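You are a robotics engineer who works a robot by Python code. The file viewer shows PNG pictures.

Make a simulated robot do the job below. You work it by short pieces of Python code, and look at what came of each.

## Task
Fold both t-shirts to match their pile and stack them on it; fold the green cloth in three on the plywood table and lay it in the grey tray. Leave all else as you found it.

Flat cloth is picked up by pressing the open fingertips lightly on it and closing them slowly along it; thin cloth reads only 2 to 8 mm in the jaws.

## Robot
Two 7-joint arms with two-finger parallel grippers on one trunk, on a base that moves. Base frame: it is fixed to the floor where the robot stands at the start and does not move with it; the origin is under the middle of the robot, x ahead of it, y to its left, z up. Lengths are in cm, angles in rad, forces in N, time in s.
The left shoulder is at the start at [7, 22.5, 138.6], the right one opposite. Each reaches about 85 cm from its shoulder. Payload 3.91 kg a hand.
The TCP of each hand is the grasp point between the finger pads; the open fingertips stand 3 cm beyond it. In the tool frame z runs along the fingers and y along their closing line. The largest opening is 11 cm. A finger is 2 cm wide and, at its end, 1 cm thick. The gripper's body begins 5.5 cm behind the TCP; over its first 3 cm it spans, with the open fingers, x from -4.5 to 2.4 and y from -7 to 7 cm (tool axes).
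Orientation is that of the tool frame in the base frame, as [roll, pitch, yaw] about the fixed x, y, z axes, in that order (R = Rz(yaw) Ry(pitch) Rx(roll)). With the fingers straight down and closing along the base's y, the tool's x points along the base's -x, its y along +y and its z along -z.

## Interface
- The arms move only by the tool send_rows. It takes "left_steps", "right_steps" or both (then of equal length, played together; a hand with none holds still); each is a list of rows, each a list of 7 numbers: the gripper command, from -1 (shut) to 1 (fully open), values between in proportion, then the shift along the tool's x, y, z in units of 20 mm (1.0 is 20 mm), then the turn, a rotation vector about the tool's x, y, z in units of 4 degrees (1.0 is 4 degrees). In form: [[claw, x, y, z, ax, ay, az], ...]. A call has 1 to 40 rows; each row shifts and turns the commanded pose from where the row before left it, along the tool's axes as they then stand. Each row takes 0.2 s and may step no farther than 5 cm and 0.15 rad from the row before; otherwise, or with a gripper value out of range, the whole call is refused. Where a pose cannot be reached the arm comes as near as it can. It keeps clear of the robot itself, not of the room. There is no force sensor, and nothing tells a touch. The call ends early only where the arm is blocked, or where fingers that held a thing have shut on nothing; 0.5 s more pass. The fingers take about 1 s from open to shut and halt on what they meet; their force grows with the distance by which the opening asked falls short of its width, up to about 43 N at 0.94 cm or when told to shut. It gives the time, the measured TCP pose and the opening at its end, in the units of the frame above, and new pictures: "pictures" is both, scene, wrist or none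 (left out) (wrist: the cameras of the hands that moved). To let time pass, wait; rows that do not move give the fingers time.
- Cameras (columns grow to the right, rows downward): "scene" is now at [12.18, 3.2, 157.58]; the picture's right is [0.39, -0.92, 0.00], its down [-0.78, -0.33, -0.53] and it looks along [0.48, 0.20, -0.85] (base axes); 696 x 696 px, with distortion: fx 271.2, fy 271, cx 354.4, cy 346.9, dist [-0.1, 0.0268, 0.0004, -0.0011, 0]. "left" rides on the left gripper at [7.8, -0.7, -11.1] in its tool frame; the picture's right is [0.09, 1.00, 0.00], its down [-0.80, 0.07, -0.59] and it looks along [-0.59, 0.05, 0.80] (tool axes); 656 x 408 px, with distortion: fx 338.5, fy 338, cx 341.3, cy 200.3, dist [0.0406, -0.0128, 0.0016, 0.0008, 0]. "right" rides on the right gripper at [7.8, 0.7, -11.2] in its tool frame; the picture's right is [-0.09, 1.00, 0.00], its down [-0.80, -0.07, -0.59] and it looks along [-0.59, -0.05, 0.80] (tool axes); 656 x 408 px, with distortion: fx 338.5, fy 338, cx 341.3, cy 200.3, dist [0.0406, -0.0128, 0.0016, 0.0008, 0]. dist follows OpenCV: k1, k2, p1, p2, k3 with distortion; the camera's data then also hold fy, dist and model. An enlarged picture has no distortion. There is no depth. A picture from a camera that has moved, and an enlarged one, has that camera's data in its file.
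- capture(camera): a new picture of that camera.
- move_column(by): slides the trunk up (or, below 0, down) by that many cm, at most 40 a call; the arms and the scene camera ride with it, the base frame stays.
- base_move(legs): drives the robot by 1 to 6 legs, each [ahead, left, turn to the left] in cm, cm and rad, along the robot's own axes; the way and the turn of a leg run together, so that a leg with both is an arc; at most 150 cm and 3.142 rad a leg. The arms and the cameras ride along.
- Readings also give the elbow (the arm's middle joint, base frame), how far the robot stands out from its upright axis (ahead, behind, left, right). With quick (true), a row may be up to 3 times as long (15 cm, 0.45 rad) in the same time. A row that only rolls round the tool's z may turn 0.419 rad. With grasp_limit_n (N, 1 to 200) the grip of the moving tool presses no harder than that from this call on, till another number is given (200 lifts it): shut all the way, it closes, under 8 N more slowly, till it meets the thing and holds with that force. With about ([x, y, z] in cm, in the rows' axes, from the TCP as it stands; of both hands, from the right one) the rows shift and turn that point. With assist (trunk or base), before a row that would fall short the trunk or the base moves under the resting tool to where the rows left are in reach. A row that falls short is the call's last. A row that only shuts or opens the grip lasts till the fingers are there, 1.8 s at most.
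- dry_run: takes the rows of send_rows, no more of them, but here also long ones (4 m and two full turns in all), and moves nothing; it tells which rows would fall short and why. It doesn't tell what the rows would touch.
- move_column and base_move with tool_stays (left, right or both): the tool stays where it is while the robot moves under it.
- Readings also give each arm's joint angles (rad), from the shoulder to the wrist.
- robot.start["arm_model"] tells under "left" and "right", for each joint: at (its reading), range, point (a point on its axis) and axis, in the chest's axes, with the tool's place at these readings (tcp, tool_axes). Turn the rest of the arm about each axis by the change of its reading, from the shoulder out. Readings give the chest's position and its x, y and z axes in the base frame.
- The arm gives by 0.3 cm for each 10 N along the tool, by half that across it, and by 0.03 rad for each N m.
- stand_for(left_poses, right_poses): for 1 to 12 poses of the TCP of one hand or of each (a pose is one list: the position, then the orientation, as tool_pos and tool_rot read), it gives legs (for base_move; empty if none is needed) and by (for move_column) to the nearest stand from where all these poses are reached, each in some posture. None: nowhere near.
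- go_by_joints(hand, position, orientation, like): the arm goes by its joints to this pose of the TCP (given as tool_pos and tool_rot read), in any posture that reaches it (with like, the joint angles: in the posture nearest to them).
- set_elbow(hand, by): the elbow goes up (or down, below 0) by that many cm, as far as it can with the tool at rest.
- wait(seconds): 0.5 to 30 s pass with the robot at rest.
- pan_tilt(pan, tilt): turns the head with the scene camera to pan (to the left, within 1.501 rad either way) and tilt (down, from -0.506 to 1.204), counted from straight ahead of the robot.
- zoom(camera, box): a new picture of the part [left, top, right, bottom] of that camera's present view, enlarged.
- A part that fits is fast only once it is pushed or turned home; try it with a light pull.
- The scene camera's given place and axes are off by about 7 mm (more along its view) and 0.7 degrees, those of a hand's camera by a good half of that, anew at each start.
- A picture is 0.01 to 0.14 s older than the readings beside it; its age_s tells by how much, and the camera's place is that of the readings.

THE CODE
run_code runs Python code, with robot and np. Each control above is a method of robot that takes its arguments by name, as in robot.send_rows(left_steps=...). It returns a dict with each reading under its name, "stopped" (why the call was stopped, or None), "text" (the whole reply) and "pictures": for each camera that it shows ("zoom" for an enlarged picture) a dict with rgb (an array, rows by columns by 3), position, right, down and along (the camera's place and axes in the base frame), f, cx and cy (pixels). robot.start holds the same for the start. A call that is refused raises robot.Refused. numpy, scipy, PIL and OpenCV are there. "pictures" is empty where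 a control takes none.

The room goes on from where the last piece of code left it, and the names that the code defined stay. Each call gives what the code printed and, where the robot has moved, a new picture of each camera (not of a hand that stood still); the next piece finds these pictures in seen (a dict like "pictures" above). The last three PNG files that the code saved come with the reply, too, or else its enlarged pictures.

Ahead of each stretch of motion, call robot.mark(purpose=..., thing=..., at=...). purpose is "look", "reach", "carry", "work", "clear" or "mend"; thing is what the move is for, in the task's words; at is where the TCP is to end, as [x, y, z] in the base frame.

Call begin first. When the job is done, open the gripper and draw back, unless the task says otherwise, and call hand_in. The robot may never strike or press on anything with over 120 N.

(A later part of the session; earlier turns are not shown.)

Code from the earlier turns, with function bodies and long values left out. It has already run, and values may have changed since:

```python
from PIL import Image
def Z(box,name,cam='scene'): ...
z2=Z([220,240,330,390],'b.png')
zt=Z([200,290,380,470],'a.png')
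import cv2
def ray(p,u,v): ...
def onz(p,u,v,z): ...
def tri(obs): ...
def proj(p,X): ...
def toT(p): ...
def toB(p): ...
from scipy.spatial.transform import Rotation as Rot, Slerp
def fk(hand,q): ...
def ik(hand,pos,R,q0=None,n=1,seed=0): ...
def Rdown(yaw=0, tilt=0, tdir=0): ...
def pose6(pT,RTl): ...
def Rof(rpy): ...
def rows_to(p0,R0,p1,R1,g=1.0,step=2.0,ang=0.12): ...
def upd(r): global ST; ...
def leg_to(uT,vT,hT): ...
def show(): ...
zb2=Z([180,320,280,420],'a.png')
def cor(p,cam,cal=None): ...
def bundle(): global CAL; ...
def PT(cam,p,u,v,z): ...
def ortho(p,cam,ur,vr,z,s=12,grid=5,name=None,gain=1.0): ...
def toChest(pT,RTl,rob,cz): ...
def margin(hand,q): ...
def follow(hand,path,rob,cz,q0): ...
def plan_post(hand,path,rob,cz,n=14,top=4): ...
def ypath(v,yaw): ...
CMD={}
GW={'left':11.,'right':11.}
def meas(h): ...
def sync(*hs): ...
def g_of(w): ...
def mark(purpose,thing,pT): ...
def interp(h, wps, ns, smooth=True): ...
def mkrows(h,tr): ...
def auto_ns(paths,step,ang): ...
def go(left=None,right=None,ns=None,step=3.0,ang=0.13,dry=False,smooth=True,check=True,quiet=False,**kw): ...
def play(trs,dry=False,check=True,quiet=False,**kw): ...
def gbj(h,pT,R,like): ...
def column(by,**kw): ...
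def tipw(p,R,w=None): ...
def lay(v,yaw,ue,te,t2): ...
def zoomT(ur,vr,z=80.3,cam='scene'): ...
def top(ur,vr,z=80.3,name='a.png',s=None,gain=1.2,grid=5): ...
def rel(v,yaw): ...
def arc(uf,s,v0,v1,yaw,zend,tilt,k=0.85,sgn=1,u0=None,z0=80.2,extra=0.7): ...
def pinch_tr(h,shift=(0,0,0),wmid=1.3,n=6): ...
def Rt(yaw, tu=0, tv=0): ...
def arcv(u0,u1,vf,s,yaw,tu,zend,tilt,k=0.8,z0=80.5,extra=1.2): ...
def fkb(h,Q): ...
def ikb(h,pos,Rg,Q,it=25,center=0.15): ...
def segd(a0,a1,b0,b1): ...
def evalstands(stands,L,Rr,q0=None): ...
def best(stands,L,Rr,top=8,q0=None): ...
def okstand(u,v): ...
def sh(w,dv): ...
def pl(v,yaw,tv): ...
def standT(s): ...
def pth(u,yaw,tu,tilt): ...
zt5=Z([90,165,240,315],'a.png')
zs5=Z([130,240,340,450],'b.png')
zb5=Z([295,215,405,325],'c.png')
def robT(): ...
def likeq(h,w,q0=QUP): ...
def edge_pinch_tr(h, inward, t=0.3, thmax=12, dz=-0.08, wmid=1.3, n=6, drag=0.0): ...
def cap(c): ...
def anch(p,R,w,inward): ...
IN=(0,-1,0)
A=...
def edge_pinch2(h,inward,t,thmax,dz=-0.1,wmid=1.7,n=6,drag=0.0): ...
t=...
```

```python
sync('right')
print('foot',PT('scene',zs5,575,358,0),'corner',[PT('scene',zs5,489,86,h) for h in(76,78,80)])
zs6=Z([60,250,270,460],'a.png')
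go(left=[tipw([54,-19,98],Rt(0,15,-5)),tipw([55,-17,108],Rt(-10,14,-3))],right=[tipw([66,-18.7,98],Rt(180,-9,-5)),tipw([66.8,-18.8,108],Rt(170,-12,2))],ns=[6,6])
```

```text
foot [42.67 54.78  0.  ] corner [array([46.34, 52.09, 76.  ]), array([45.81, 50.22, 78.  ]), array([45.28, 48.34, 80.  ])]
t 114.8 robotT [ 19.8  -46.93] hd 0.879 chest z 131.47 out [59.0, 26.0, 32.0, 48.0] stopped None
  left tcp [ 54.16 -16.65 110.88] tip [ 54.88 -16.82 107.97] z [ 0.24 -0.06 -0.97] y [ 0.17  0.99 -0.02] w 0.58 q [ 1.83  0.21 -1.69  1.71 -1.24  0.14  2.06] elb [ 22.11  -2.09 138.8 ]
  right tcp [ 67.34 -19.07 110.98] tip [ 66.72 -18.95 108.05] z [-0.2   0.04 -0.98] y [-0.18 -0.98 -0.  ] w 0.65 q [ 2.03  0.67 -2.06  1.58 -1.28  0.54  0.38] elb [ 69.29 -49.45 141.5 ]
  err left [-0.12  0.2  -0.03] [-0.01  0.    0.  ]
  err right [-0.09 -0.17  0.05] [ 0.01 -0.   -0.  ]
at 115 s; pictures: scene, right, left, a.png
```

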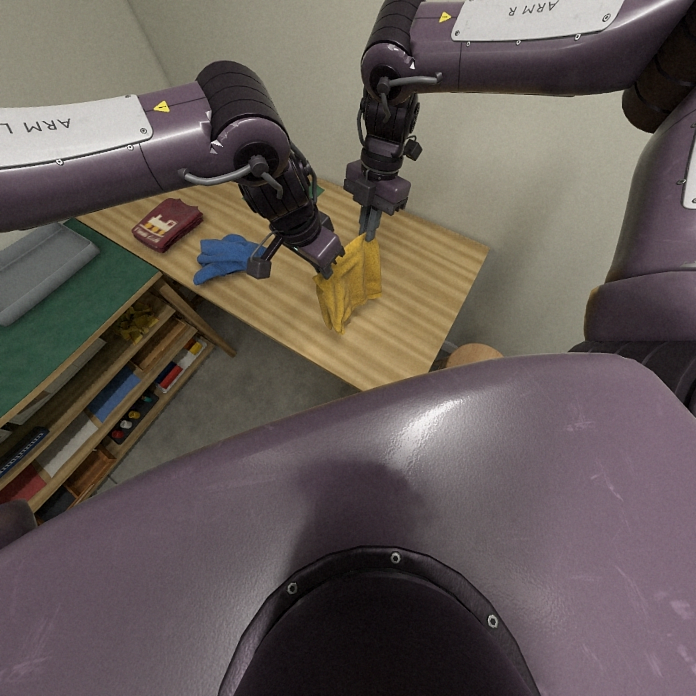

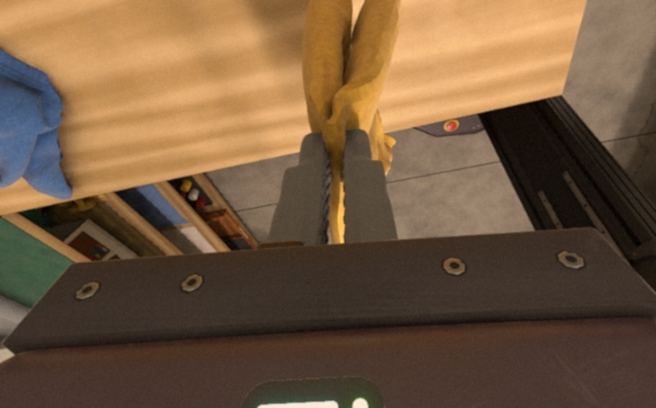

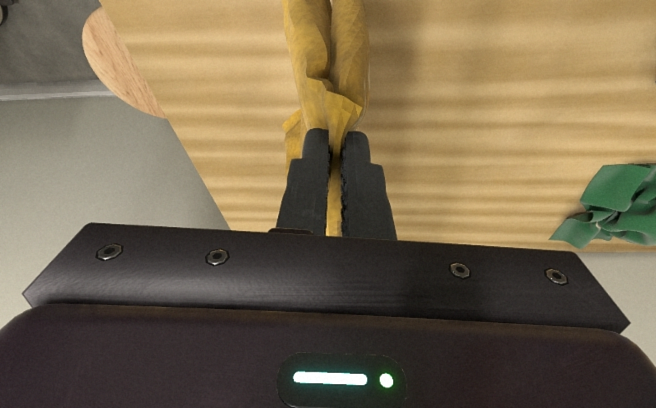

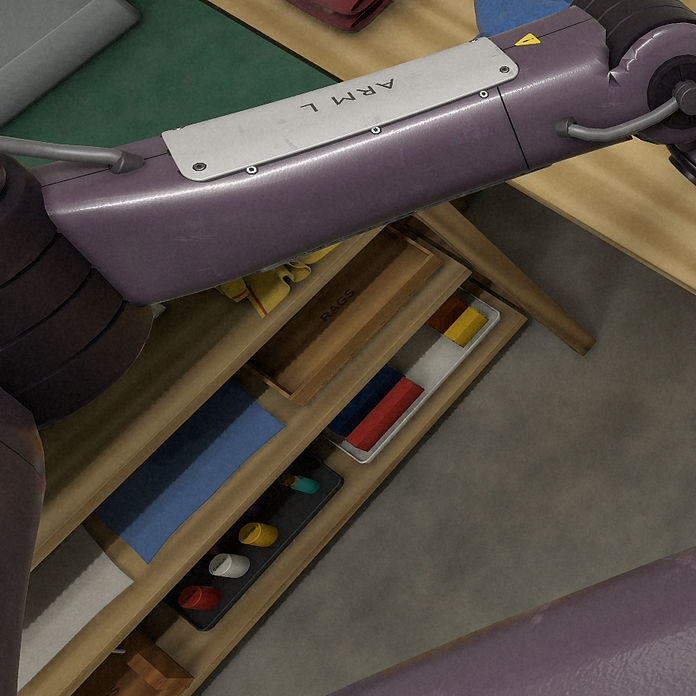

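```python
def TR(*o):
    x,res=tri([(cor(p,c),u,v) for c,p,u,v in o]);return toT(x),res
print('tray corner on low shelf',TR(('scene',zs5,168,516),('scene',zs6,205,630)))
print('blue cloth corner',TR(('scene',zs5,149,449),('scene',zs6,149,564)))
print('foot',TR(('scene',zs5,572,363),('scene',zs6,584,355)))
print('low shelf edge',[PT('scene',zs6,527,320,h) for h in(10,15,20)],[PT('scene',zs6,200,690,h) for h in(10,15,20)])
a=cap('scene');zt6=Z([0,200,140,340],'a.png')
print('tray rim',TR(('scene',zt5,600,260),('scene',zt,440,0)) if 0 else '')
stands=[(u,v,hd,cz) for u in range(16,31,2) for v in range(18,29,2) for hd in range(15,56,5) for cz in(131.5,)]
def pl(v,yaw,tv): return [tipw([75,v,108],Rt(yaw,8,tv)),tipw([72,v,102],Rt(yaw,10,tv)),tipw([63,v,94],Rt(yaw,20,tv)),tipw([53.5,v,85],Rt(yaw,40,tv)),tipw([50,v,86],Rt(yaw,40,tv))]
_=best(stands,pl(67,-90,-14),pl(55,90,14),top=8)
```

```text
tray corner on low shelf (array([-29.1 ,  71.17,   7.91]), [0.05, 0.05])
blue cloth corner (array([-19.12,  70.43,  27.81]), [0.07, 0.07])
foot (array([41.54, 54.17,  0.22]), [0.04, 0.04])
low shelf edge [array([40.63, 62.32, 10.  ]), array([40.21, 58.69, 15.  ]), array([39.78, 55.06, 20.  ])] [array([-34.6 ,  62.78,  10.  ]), array([-32.32,  59.13,  15.  ]), array([-30.05,  55.48,  20.  ])]
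tray rim 
(16, 28, 20, 131.5) err 0.00 mar 0.13 arms 18.7 body 14.4 [ 1.81  0.15 -2.31  0.58 -1.11  0.94  0.26] [ 1.82 -0.07 -1.96  0.86 -1.14  0.38  1.38]
(16, 26, 20, 131.5) err 0.00 mar 0.10 arms 17.8 body 15.1 [ 1.8   0.13 -2.4   0.51 -1.07  1.03  0.25] [ 1.81 -0.17 -2.    0.72 -1.14  0.43  1.36]
(16, 28, 15, 131.5) err 0.00 mar 0.10 arms 19.5 body 13.5 [ 1.86  0.37 -2.21  0.79 -1.15  0.78  0.27] [ 1.81 -0.26 -2.03  0.66 -1.11  0.5   1.33]
(18, 28, 15, 131.5) err 0.00 mar 0.08 arms 20.3 body 12.0 [ 1.9   0.47 -2.16  0.96 -1.14  0.69  0.32] [ 1.82 -0.2  -1.95  0.8  -1.14  0.4   1.38]
(18, 26, 20, 131.5) err 0.00 mar 0.08 arms 19.3 body 13.8 [ 1.84  0.26 -2.24  0.71 -1.14  0.85  0.23] [ 1.82 -0.12 -1.95  0.86 -1.14  0.37  1.42]
(20, 28, 15, 131.5) err 0.00 mar 0.07 arms 20.9 body 10.5 [ 1.93  0.56 -2.14  1.1  -1.14  0.63  0.35] [ 1.83 -0.16 -1.91  0.93 -1.14  0.34  1.45]
(18, 24, 25, 131.5) err 0.00 mar 0.06 arms 17.6 body 14.5 [ 1.79  0.04 -2.5   0.48 -0.95  1.13  0.32] [ 1.83 -0.03 -1.95  0.91 -1.14  0.34  1.47]
(20, 26, 20, 131.5) err 0.00 mar 0.06 arms 20.1 body 12.3 [ 1.88  0.38 -2.18  0.89 -1.14  0.75  0.27] [ 1.84 -0.08 -1.92  0.97 -1.14  0.32  1.49]
at 115 s; pictures: a.png
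```

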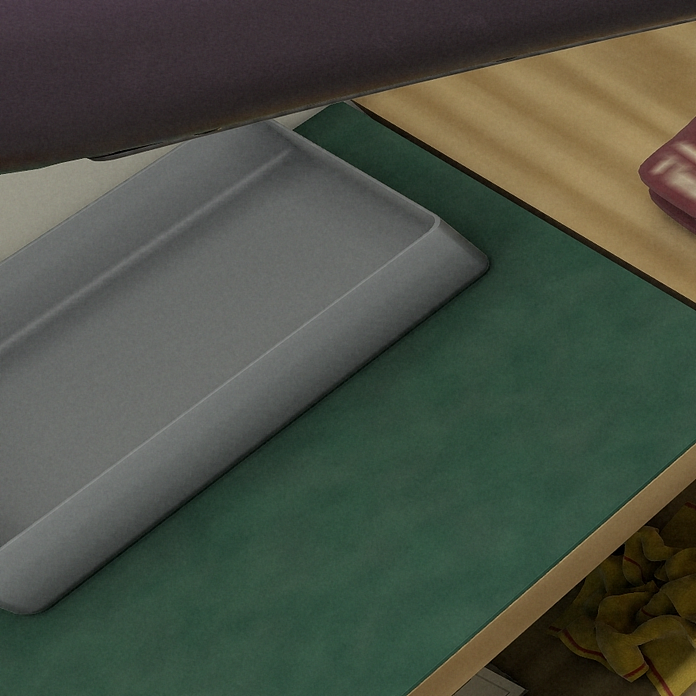

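```python
stands=[(u,v,hd,cz) for u in range(14,22,1) for v in range(28,34,1) for hd in range(10,36,5) for cz in(131.5,) if np.hypot(41.5-u,54-v)>32]
bb=best(stands,pl(67,-90,-14),pl(55,90,14),top=4);PS=bb[0][0];print(PS)
def rel_to_now(w,stand):
    Rz=Rot.from_euler('z',stand[2],degrees=True).as_matrix();u0,v0,h0=robT();Rn=Rot.from_euler('z',h0).as_matrix()
    return (Rn@Rz.T@(np.array(w[0])-[stand[0],stand[1],0])+[u0,v0,0],Rn@Rz.T@w[1],None)
wl_=rel_to_now(tipw([71,67,110],Rt(-90,5,-14)),PS);wr_=rel_to_now(tipw([71,55,110],Rt(90,5,14)),PS)
def pair_path(wl_,wr_,n):
    # keeps the distance between the fingertips while the pair turns
    out={'left':[],'right':[]};tip=lambda p,R:p+3*R[:,2]
    a0,b0=tip(*CMD['left']),tip(*CMD['right']);a1,b1=tip(*wl_[:2]),tip(*wr_[:2])
    d0,d1=b0-a0,b1-a1;an0,an1=np.arctan2(d0[1],d0[0]),np.arctan2(d1[1],d1[0]);da=(an1-an0+np.pi)%(2*np.pi)-np.pi
    for i in range(1,n+1):
        f=i/n;f=.5*f+.5*(3*f*f-2*f**3);c=(a0+b0)/2*(1-f)+(a1+b1)/2*f;L=np.hypot(*d0[:2])*(1-f)+np.hypot(*d1[:2])*f
        d=np.array([L*np.cos(an0+da*f),L*np.sin(an0+da*f),d0[2]*(1-f)+d1[2]*f])
        for h,w,s in(('left',wl_,-1),('right',wr_,1)):
            R=Slerp([0,1],Rot.from_matrix([CMD[h][1],w[1]]))(f).as_matrix();out[h].append((c+s*d/2-3*R[:,2],R,GW[h]))
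    return out
T=pair_path(wl_,wr_,14);print(wl_[0],wr_[0]);t=play(T,dry=True)
if 'fall short' not in t:
    play(T)
    r=upd(robot.base_move(legs=[leg_to(PS[0],PS[1],np.radians(PS[2]))]));sync();show()
    r=upd(robot.pan_tilt(pan=0.25,tilt=1.1))
```

```text
(14, 32, 15, 131.5) err 0.00 mar 0.19 arms 19.5 body 13.7 [ 1.84  0.27 -2.2   0.73 -1.13  0.79  0.34] [ 1.81 -0.12 -1.98  0.78 -1.13  0.43  1.28]
(14, 33, 15, 131.5) err 0.00 mar 0.19 arms 19.8 body 13.4 [ 1.84  0.27 -2.18  0.76 -1.13  0.77  0.36] [ 1.82 -0.07 -1.96  0.85 -1.13  0.41  1.29]
(14, 31, 15, 131.5) err 0.00 mar 0.17 arms 19.2 body 14.0 [ 1.83  0.26 -2.23  0.7  -1.14  0.82  0.31] [ 1.81 -0.17 -2.    0.72 -1.13  0.47  1.28]
(15, 32, 15, 131.5) err 0.00 mar 0.17 arms 20.0 body 12.9 [ 1.86  0.33 -2.17  0.83 -1.13  0.74  0.36] [ 1.82 -0.09 -1.95  0.86 -1.13  0.4   1.32]
(14, 32, 15, 131.5)
[ 45.4   15.04 112.9 ] [ 53.18   4.08 112.9 ]
14 rows: every row is in reach
t 118.7 robotT [ 19.8  -46.93] hd 0.879 chest z 131.56 out [70.0, 26.0, 41.0, 28.0] stopped None
  left tcp [ 45.24  15.49 112.76] tip [ 45.88  15.04 109.86] z [ 0.21 -0.15 -0.97] y [0.81 0.59 0.09] w 0.57 q [ 1.95  0.42 -2.15  1.   -1.21  0.72  0.38] elb [ 15.77   0.13 140.9 ]
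  right tcp [ 52.95   4.11 113.03] tip [ 52.75   4.87 110.13] z [-0.07  0.25 -0.97] y [-0.82 -0.57 -0.09] w 0.63 q [ 1.85 -0.01 -1.82  1.01 -1.22  0.34  1.36] elb [ 58.34 -32.09 139.4 ]
  err left [-0.15  0.44 -0.14] [-0. -0.  0.]
  err right [-0.23  0.04  0.13] [ 0.01 -0.    0.  ]
t 123.2 robotT [14.18 32.69] hd 0.252 chest z 131.56 out [70.0, 26.0, 41.0, 28.0] stopped None
  left tcp [ 71.05  68.1  112.91] tip [ 71.31  67.37 110.01] z [ 0.09 -0.24 -0.97] y [1.   0.01 0.09] w 0.55 q [ 1.95  0.42 -2.15  1.   -1.21  0.71  0.38] elb [ 38.2   73.23 140.9 ]
  right tcp [ 70.69  54.4  113.17] tip [ 70.96  55.15 110.28] z [ 0.09  0.25 -0.96] y [-1.    0.01 -0.09] w 0.61 q [ 1.85 -0.01 -1.82  1.02 -1.22  0.34  1.36] elb [ 54.05  21.95 139.4 ]
at 125 s; pictures: scene, right, left
```

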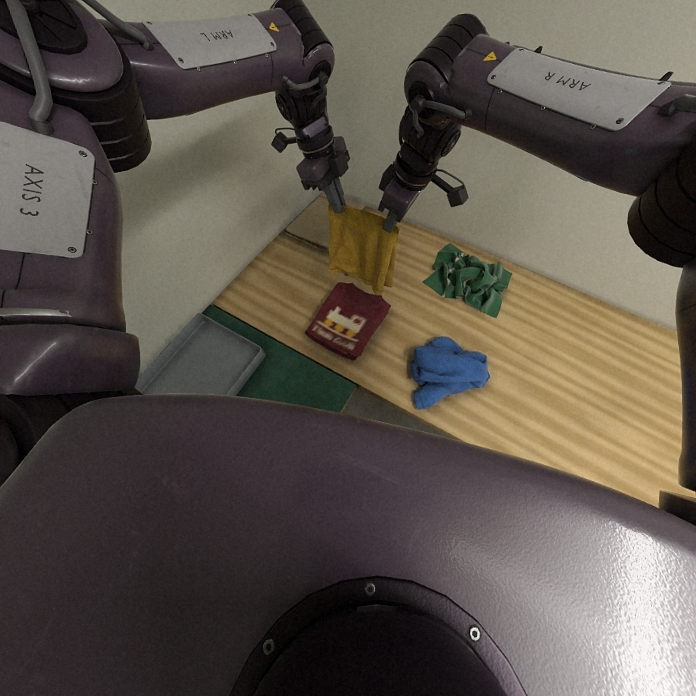

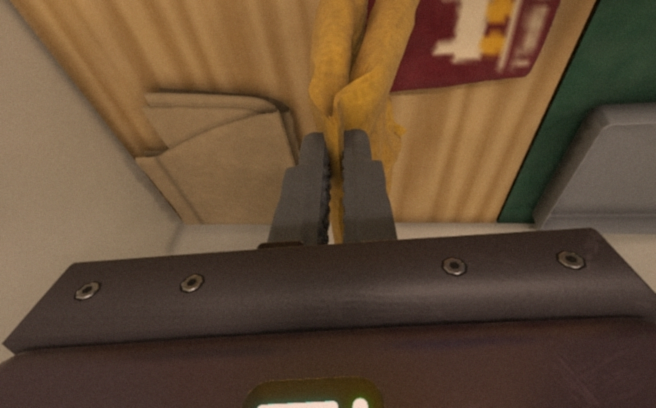

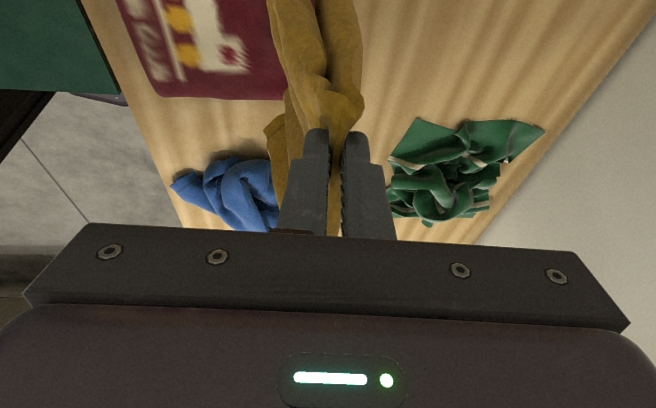

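```python
W7=dict(seen)
zh=Z([295,190,415,310],'a.png');zp7=top((45,80),(45,75),83,name='b.png',gain=1.5);zb7=Z([395,320,505,430],'c.png');zg7=robot.zoom(camera='scene',box=[415,230,520,335])['pictures']['zoom']
zt7=robot.zoom(camera='scene',box=[130,290,290,450])['pictures']['zoom']
def onplane_u(cam,p,a,b,u):
    o,d=ray(cor(p,cam),a,b);o=toT(o);d=toT(d);return o+d*(u-o[0])/d[0]
```

```text
at 125 s; pictures: a.png, b.png, c.png
```

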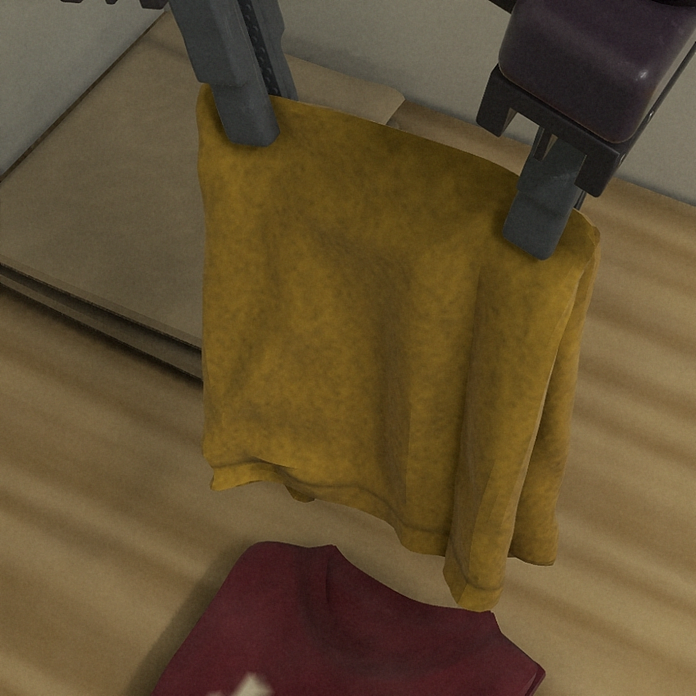

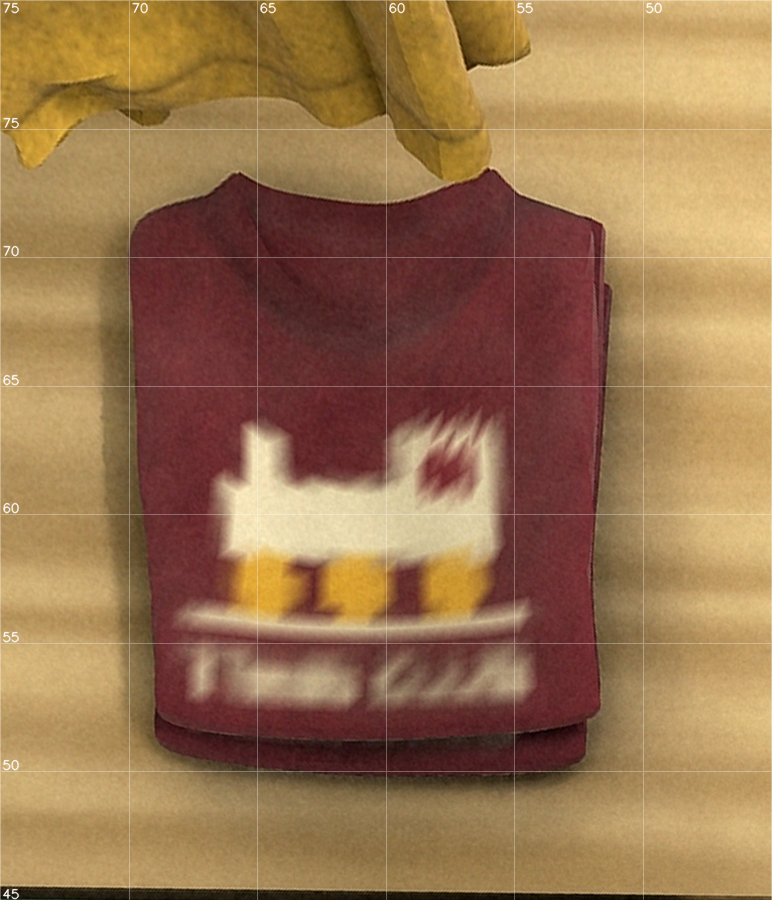

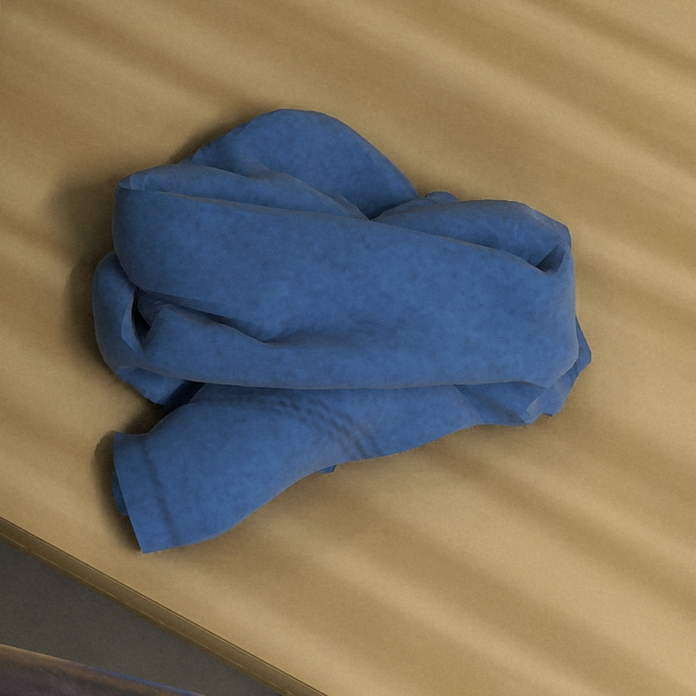

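```python
def pl(v,yaw,tv): return [tipw([75,v,106],Rt(yaw,10,tv)),tipw([72.5,v,102],Rt(yaw,12,tv)),tipw([63,v,93.5],Rt(yaw,24,tv)),tipw([53.6,v,85.2],Rt(yaw,42,tv))]
A=dict(left=pl(66.85,-90,-13),right=pl(54.6,90,13),ns=[4,4,8,9])
t=go(**A,dry=True)
if 'fall short' not in t:
    go(**A);zz=top((45,80),(45,75),84.5,gain=1.4)
```

```text
25 rows: every row is in reach
t 130.7 robotT [14.19 32.71] hd 0.252 chest z 131.54 out [48.0, 26.0, 58.0, 29.0] stopped None
  left tcp [51.73 67.57 87.42] tip [53.73 66.95 85.27] z [ 0.67 -0.21 -0.72] y [0.74 0.08 0.67] w 0.58 q [ 1.21  1.25 -2.14  1.93  0.1  -0.26  0.  ] elb [ 17.86  85.75 126.7 ]
  right tcp [51.78 54.14 87.4 ] tip [53.79 54.76 85.26] z [ 0.67  0.21 -0.71] y [-0.74  0.08 -0.67] w 0.61 q [ 1.2  -0.2  -2.02  1.42 -1.17 -1.09  1.9 ] elb [ 50.5   26.69 120.1 ]
  err left [0.12 0.1  0.06] [-0.   -0.01  0.  ]
  err right [0.17 0.15 0.04] [ 0.   -0.01  0.  ]
at 131 s; pictures: scene, right, left, a.png
```

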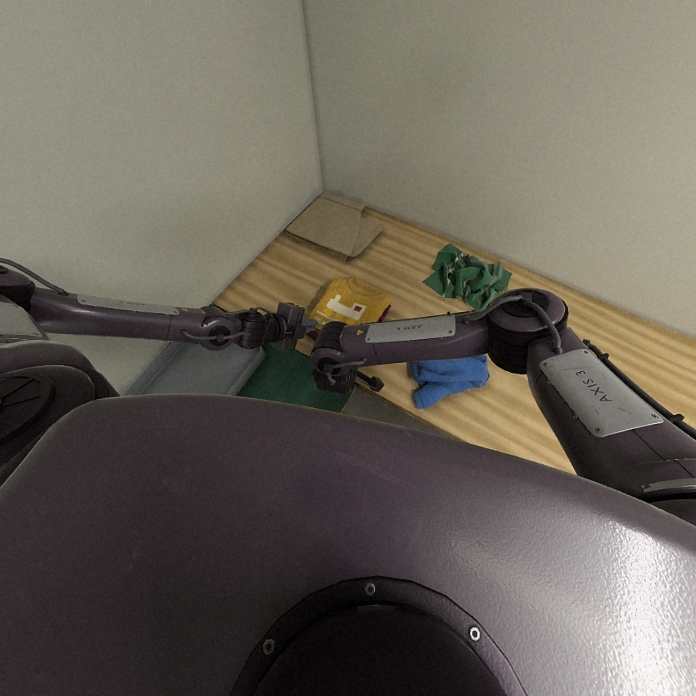

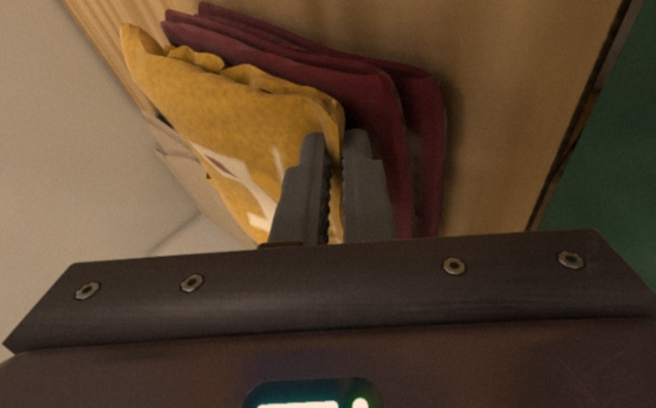

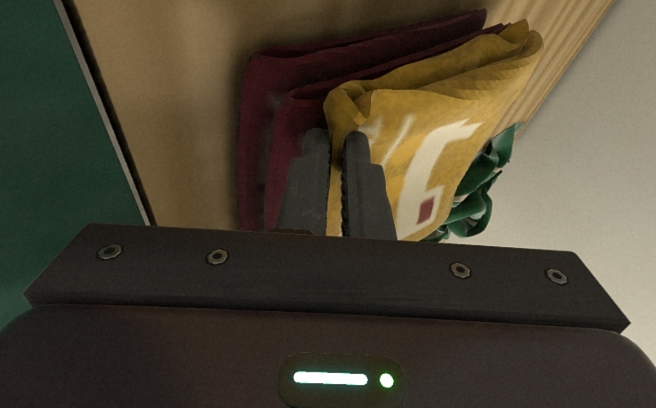

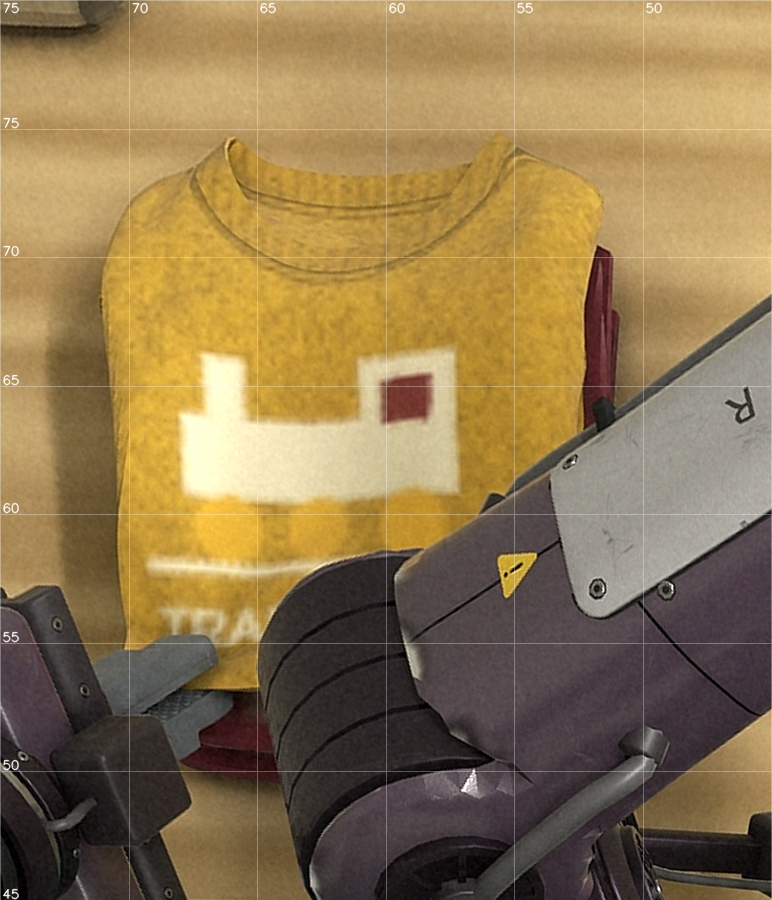

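```python
def pr(v,yaw,tv): return [tipw([52.9,v,85.0],Rt(yaw,42,tv))]
go(left=pr(66.75,-90,-13),right=pr(54.5,90,13),ns=[2],quiet=True)
mark('clear','yellow t-shirt',[47,61,93])
def pr(v,yaw,tv): return [tipw([52.6,v,85.1],Rt(yaw,42,tv),2.3),tipw([49.6,v-np.sign(tv)*.5,85.9],Rt(yaw,40,tv),2.6),tipw([48.5,v-np.sign(tv)*2.5,92],Rt(yaw,28,tv),3.5)]
A=dict(left=pr(66.75,-90,-13),right=pr(54.5,90,13),ns=[4,4,4])
t=go(**A,dry=True)
if 'fall short' not in t:
    go(**A);zz=top((45,80),(45,75),85.5,gain=1.4)
```

```text
12 rows: every row is in reach
t 138.0 robotT [14.18 32.71] hd 0.252 chest z 131.65 out [45.0, 26.0, 59.0, 28.0] stopped None
  left tcp [47.19 69.82 94.45] tip [48.6  69.17 91.88] z [ 0.47 -0.22 -0.86] y [0.88 0.05 0.47] w 3.54 q [ 1.45  1.5  -2.    2.13 -0.54 -0.19  0.17] elb [ 11.34  85.98 130.3 ]
  right tcp [47.33 51.34 94.4 ] tip [48.73 51.98 91.83] z [ 0.47  0.21 -0.86] y [-0.88  0.05 -0.47] w 3.48 q [ 1.3  -0.07 -1.81  1.75 -1.46 -0.85  2.12] elb [ 53.17  23.73 123.2 ]
  err left [ 0.09 -0.08 -0.12] [ 0. -0. -0.]
  err right [ 0.22 -0.01 -0.17] [-0. -0. -0.]
at 138 s; pictures: scene, right, left, a.png
```

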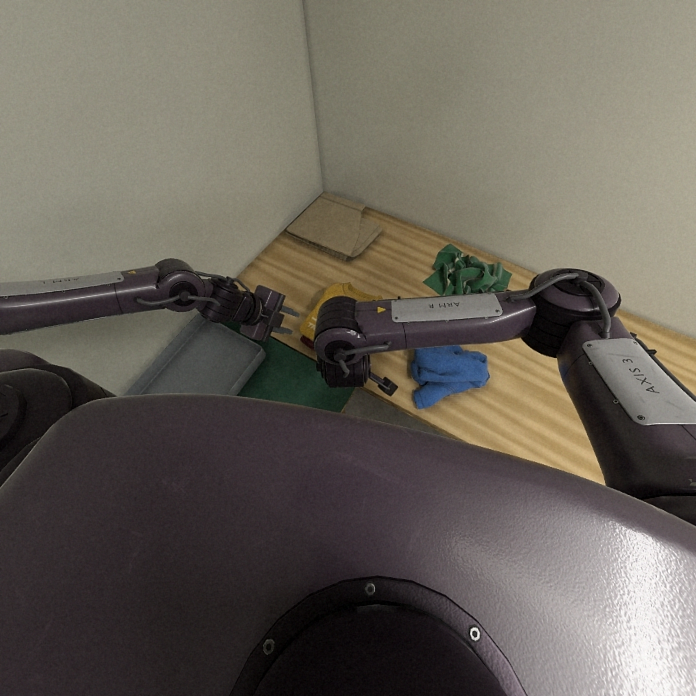

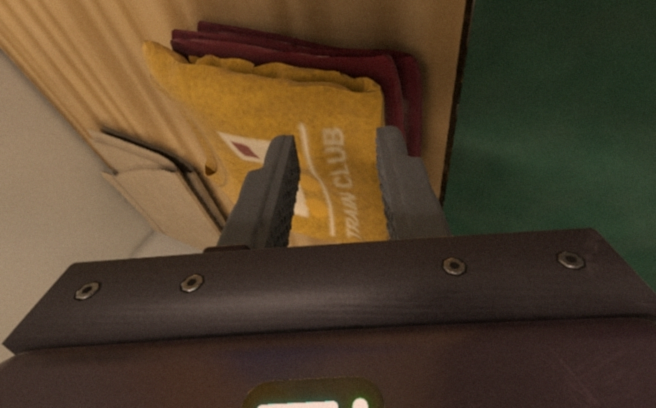

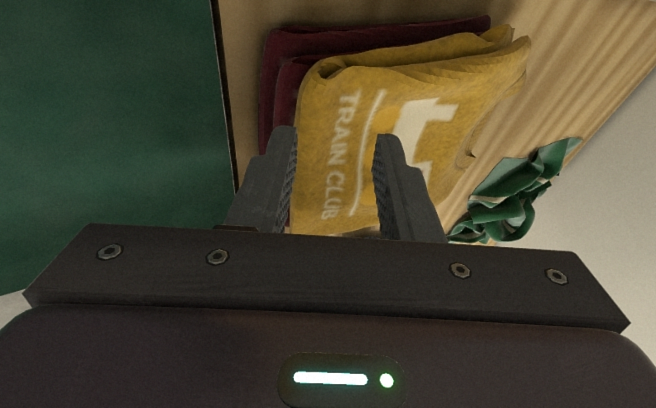

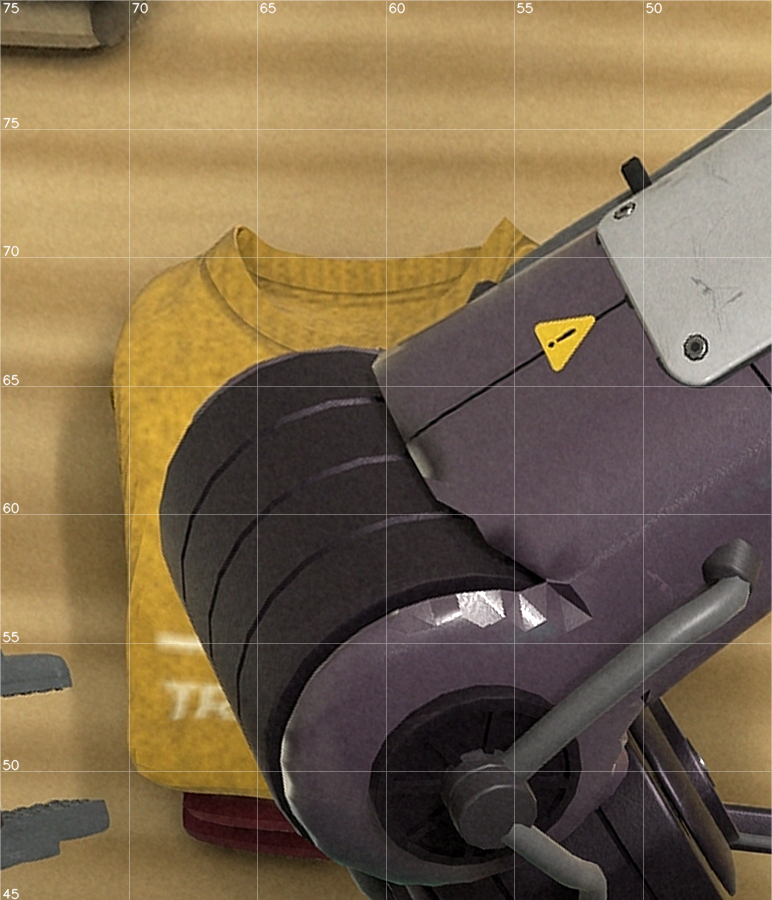

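```python
W8=dict(seen)
a=ortho(W8['left'],'left',(42,80),(45,75),81,s=18,gain=1.5);b=ortho(W8['right'],'right',(42,80),(45,75),81,s=18,gain=1.5)
Image.fromarray(np.hstack([a,b])).save('a.png')
zL=Z([230,0,560,210],'b.png','left');zR=Z([130,0,470,210],'c.png','right')
```

```text
at 138 s; pictures: a.png, b.png, c.png
```

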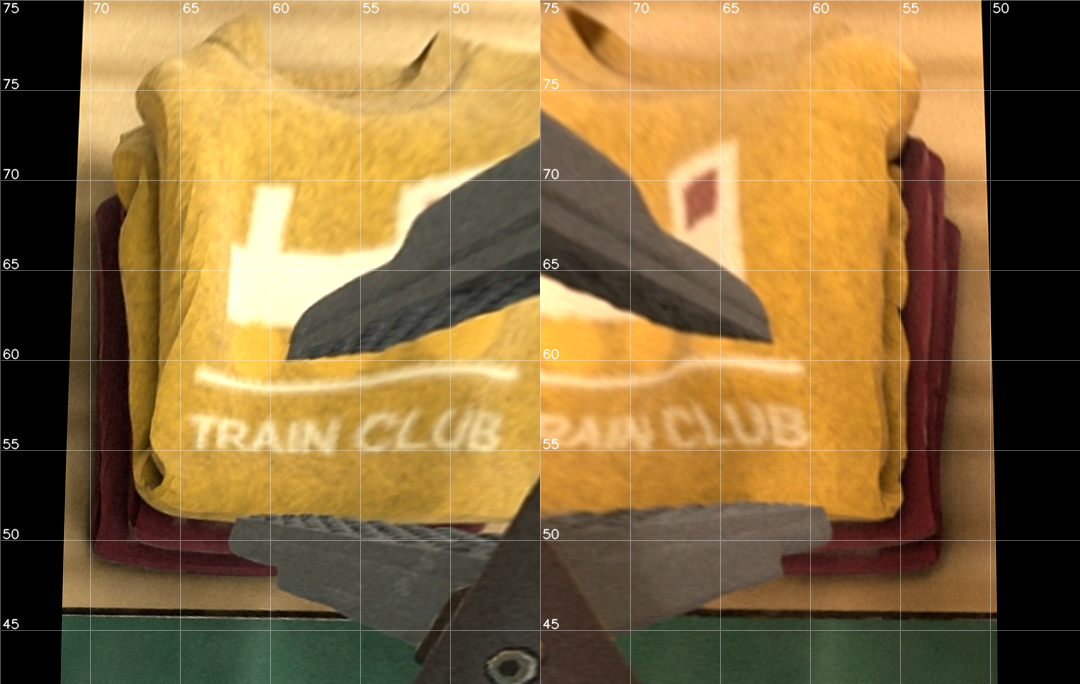

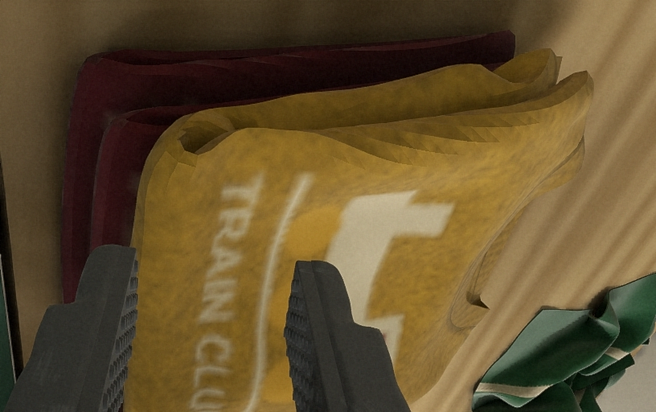

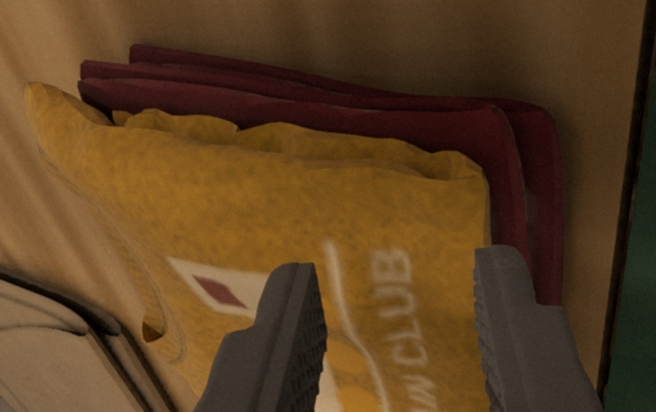

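```python
mark('mend','pile of t-shirts',[48.6,61,84.2])
def pp(v,yaw,tv): return [tipw([45.6,v,85.5],Rt(yaw,30,tv),0.0),tipw([45.9,v,81.6],Rt(yaw,30,tv),0),tipw([50.0,v,81.6],Rt(yaw,30,tv),0)]
A=dict(left=pp(67,-90,-13),right=pp(54.5,90,13),ns=[5,4,7])
t=go(**A,dry=True)
if 'fall short' not in t:
    go(**A)
    a=ortho(cap('left'),'left',(42,80),(45,75),81,s=18,gain=1.5);b=ortho(cap('right'),'right',(42,80),(45,75),81,s=18,gain=1.5)
    Image.fromarray(np.hstack([a,b])).save('a.png')
```

```text
16 rows: every row is in reach
t 141.5 robotT [14.17 32.7 ] hd 0.254 chest z 131.55 out [45.0, 26.0, 58.0, 28.0] stopped None
  left tcp [48.58 67.59 84.07] tip [50.07 66.95 81.55] z [ 0.5  -0.21 -0.84] y [0.87 0.06 0.5 ] w 0.0 q [ 1.16  1.23 -2.05  1.89 -0.17 -0.25  0.09] elb [ 18.23  85.59 126.  ]
  right tcp [48.65 53.83 84.07] tip [50.13 54.47 81.54] z [ 0.49  0.21 -0.84] y [-0.87  0.06 -0.49] w 0.0 q [ 1.17 -0.14 -2.02  1.44 -1.02 -0.91  1.78] elb [ 50.96  25.19 119.2 ]
  err left [ 0.07 -0.05 -0.05] [ 0. -0.  0.]
  err right [ 0.14 -0.03 -0.05] [-0.  0.  0.]
at 142 s; pictures: scene, right, left, a.png
```

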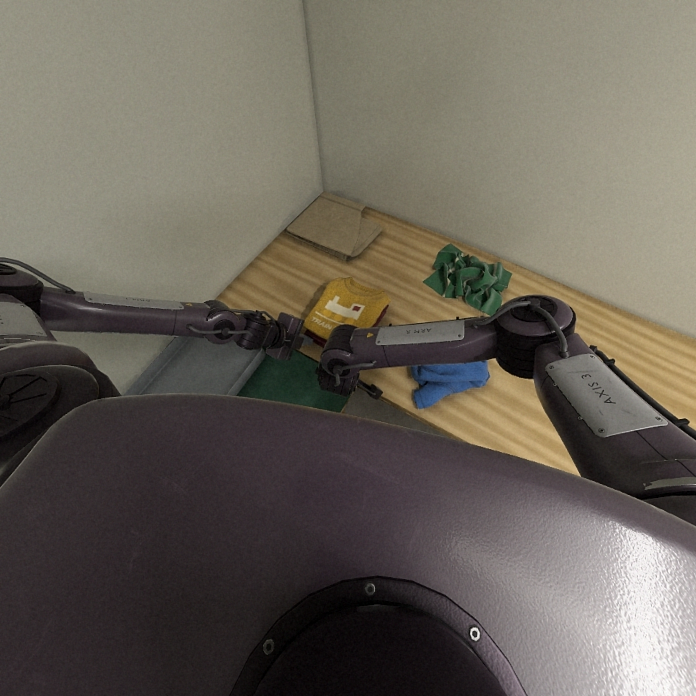

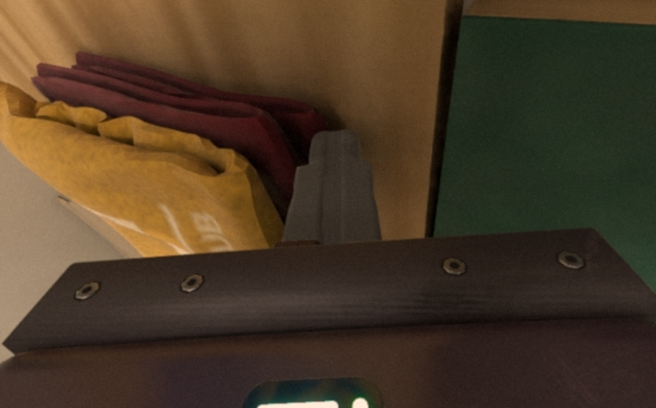

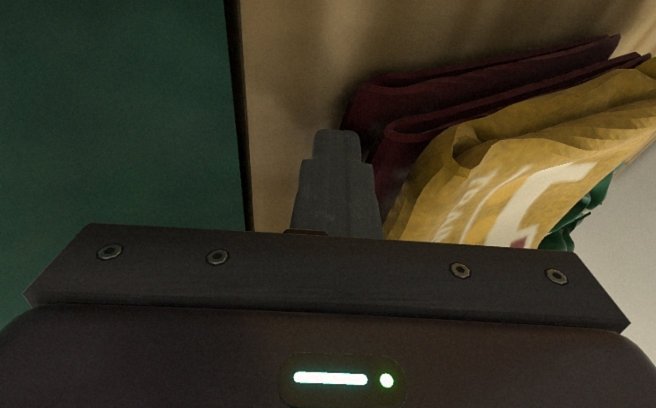

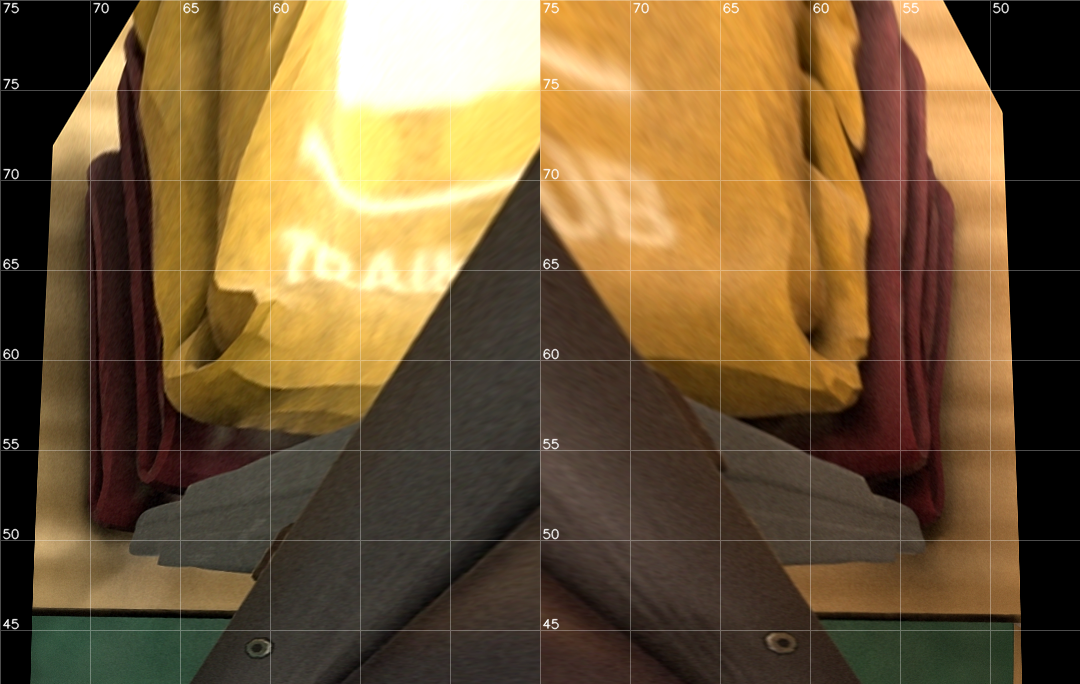

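```python
S='scene'
print('tip',TR((S,z2,245,647),(S,zb7,141,552),(S,zb5,83,468)))
print('cuff lo',TR((S,z2,208,606),(S,zb7,113,433),(S,zb5,96,397)))
print('shoulder',TR((S,zb2,433,445),(S,zb5,303,455),(S,zb7,378,457)))
print('near neck',TR((S,zb2,580,335),(S,zb5,470,483),(S,zb7,530,423)))
print('C2',TR((S,zb2,644,249),(S,zb5,541,465),(S,zb7,555,415)))
print('C1',TR((S,zb2,599,134),(S,zb5,586,368),(S,zb7,591,362)))
print('left apex',TR((S,zb2,92,310),(S,zb5,192,187),(S,zb7,120,182)))
print('dimple',TR((S,zb2,497,205),(S,zb5,478,326),(S,zb7,548,268)))
a=ortho(zb2,S,(45,80),(12,47),81.5,s=19,gain=1.5);b=ortho(zb5,S,(45,80),(12,47),81.5,s=19,gain=1.5)
Image.fromarray(np.hstack([a,b])).save('a.png')
Image.fromarray(cv2.resize(np.clip(zb5['rgb'][280:520,380:620]*1.6,0,255).astype(np.uint8),None,fx=3,fy=3,interpolation=cv2.INTER_CUBIC)).save('b.png')
```

```text
tip (array([47.33, 31.87, 80.35]), [0.05, 0.04, 0.08])
cuff lo (array([50.77, 35.09, 80.48]), [0.3, 0.75, 0.46])
shoulder (array([55.59, 24.76, 81.74]), [0.27, 0.25, 0.03])
near neck (array([61.22, 19.2 , 80.38]), [0.63, 0.68, 0.24])
C2 (array([64.89, 17.74, 78.77]), [0.96, 0.99, 1.94])
C1 (array([67.2 , 18.32, 83.74]), [2.2, 1.39, 3.54])
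left apex (array([60.57, 39.57, 84.71]), [0.03, 0.12, 0.15])
dimple (array([64.87, 22.16, 86.36]), [0.07, 0.07, 0.01])
at 142 s; pictures: a.png, b.png
```

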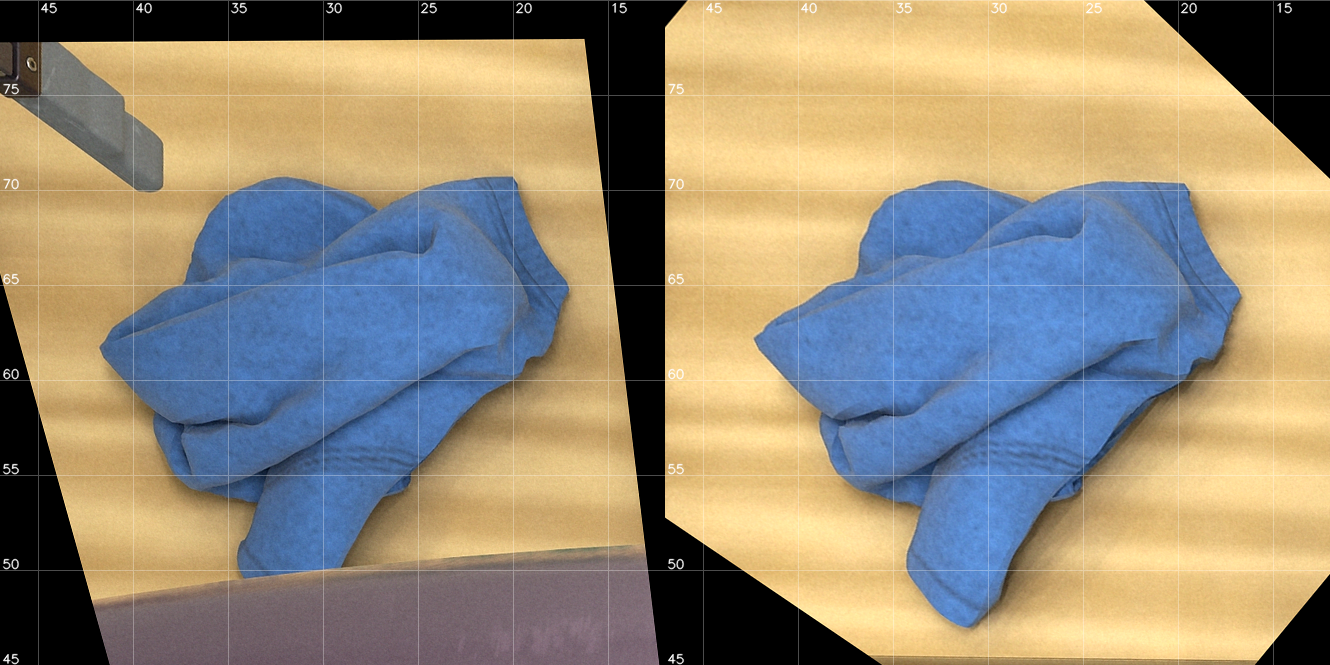

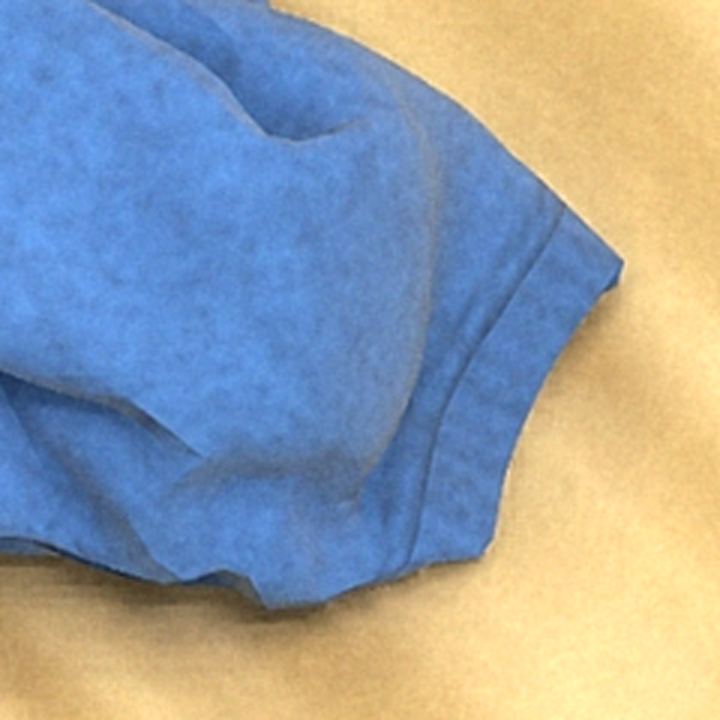

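```python
for uc,D in((65,0),(65,14),(65,22)):
    def pth(u,yaw,tu): return [tipw([u,14,122],Rt(yaw,tu,0)),tipw([u,-14+D/2,96+D/2*.8],Rt(yaw,tu,5)),sh(tipw([u,-28,82],Rt(yaw,tu,15)),D)]
    stands=[(u,v,hd,cz) for u in range(14,33,3) for v in range(0,34,3) for hd in range(-75,-14,15) for cz in(124,131.6,140) if np.hypot(41.5-u,54-v)>30]
    print(uc,D);best(stands,pth(uc+15,180,3),pth(uc-15,0,8),top=3)
print('first pinches')
L=[tipw([52,28.5,80.4],Rt(-25,0)),tipw([58,40,95],Rt(-90,0)),tipw([74,36,92],Rt(-150,0))]
stands=[(u,v,hd,cz) for u in range(12,25,2) for v in range(22,34,2) for hd in range(-30,16,5) for cz in(131.6,) if np.hypot(41.5-u,54-v)>30]
_=best(stands,L,[tipw([50,0,92],Rt(20,0)),tipw([52,12,88],Rt(0,0)),tipw([55,25,80.4],Rt(-20,0,10))],top=5)
_=best(stands,L,[tipw([50,0,92],Rt(100,0)),tipw([52,12,88],Rt(120,0)),tipw([55,25,80.4],Rt(150,0,10))],top=5)
```

```text
65 0
(32, 18, -75, 140) err 0.55 mar 0.01 arms 27.9 body 0.1 [ 1.03  2.56 -0.89  2.5  -1.39  0.49 -0.11] [ 2.38 -0.39 -1.3   2.06 -1.06  0.45  2.98]
(29, 15, -75, 140) err 4.19 mar 0.01 arms 27.0 body 2.3 [ 1.1   2.56 -1.    2.39 -1.46  0.44 -0.3 ] [ 2.54 -0.39 -1.29  1.93 -0.94  0.52  2.99]
(26, 15, -75, 131.6) err 4.46 mar 0.01 arms 23.3 body 7.4 [ 0.89  2.56 -0.76  2.18 -1.46  0.67 -0.45] [ 2.7  -0.39 -1.23  1.73 -0.96  0.77  2.91]
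65 14
(32, 18, -75, 140) err 1.52 mar 0.01 arms 28.0 body 0.1 [ 1.03  2.56 -0.89  2.5  -1.39  0.49 -0.11] [ 2.38 -0.39 -1.3   2.06 -1.06  0.45  2.98]
(29, 18, -75, 140) err 1.74 mar 0.01 arms 27.5 body 0.8 [ 0.97  2.53 -0.92  2.39 -1.36  0.46 -0.18] [ 2.47 -0.39 -1.35  1.95 -0.96  0.5   2.95]
(26, 21, -75, 140) err 2.23 mar 0.01 arms 27.7 body 0.8 [ 0.8   2.44 -0.86  2.27 -1.28  0.47 -0.15] [ 2.46 -0.39 -1.44  1.86 -0.94  0.53  2.84]
65 22
(32, 24, -45, 124) err 0.29 mar 0.01 arms 26.0 body 12.5 [ 2.96  0.62 -2.51  1.89 -1.46  0.91 -0.  ] [ 2.54  0.21 -1.25  2.1  -1.31  0.92  2.99]
(29, 24, -45, 124) err 0.43 mar 0.01 arms 25.4 body 13.6 [ 2.92  0.61 -2.56  1.79 -1.46  0.89 -0.1 ] [ 2.57  0.16 -1.35  2.01 -1.27  0.9   2.95]
(26, 21, -45, 131.6) err 0.74 mar 0.01 arms 26.5 body 7.7 [ 2.81  0.85 -2.56  1.89 -1.46  0.64 -0.09] [ 2.33 -0.06 -1.33  1.99 -1.33  0.61  2.99]
first pinches
(12, 32, -15, 131.6) err 0.00 mar 0.25 arms 25.0 body 22.0 [ 1.23  0.4  -1.89  1.6  -1.13 -0.32  2.57] [ 1.67  0.78 -2.05  1.8  -1.16 -0.02  1.97]
(12, 30, -15, 131.6) err 0.00 mar 0.23 arms 25.1 body 21.3 [ 1.23  0.46 -1.89  1.65 -1.12 -0.33  2.55] [ 1.67  0.73 -2.05  1.82 -1.16 -0.03  2.03]
(12, 32, -20, 131.6) err 0.00 mar 0.23 arms 25.2 body 20.6 [ 1.21  0.52 -1.87  1.68 -1.12 -0.35  2.61] [ 1.67  0.63 -2.05  1.72 -1.15  0.02  1.95]
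(12, 28, -15, 131.6) err 0.00 mar 0.22 arms 25.1 body 20.5 [ 1.23  0.53 -1.9   1.69 -1.1  -0.34  2.53] [ 1.67  0.68 -2.05  1.83 -1.16 -0.03  2.08]
(14, 32, -15, 131.6) err 0.00 mar 0.22 arms 25.1 body 21.8 [ 1.22  0.4  -1.89  1.65 -1.14 -0.36  2.62] [ 1.67  0.83 -2.05  1.88 -1.16 -0.05  1.98]
(14, 24, 0, 131.6) err 0.00 mar 0.30 arms 24.3 body 22.0 [ 1.26  0.32 -1.94  1.61 -1.11 -0.31  2.41] [ 1.71  1.03 -2.12  2.13 -1.16 -0.16  0.88]
(12, 30, -5, 131.6) err 0.00 mar 0.30 arms 24.3 body 22.1 [ 1.25  0.23 -1.91  1.49 -1.13 -0.27  2.47] [ 1.73  1.01 -2.13  1.97 -1.15 -0.08  0.66]
(12, 22, 0, 131.6) err 0.00 mar 0.30 arms 24.1 body 23.0 [ 1.27  0.37 -1.93  1.58 -1.1  -0.28  2.33] [ 1.71  0.92 -2.12  2.07 -1.15 -0.12  0.93]
(12, 28, -5, 131.6) err 0.00 mar 0.30 arms 24.4 body 22.5 [ 1.26  0.29 -1.92  1.54 -1.12 -0.28  2.45] [ 1.72  0.96 -2.13  1.99 -1.14 -0.09  0.73]
(14, 32, -5, 131.6) err 0.00 mar 0.30 arms 24.5 body 21.4 [ 1.24  0.18 -1.91  1.5  -1.15 -0.3   2.53] [ 1.73  1.12 -2.13  2.02 -1.17 -0.11  0.6 ]
at 142 s; pictures: none, as the robot has not moved
```

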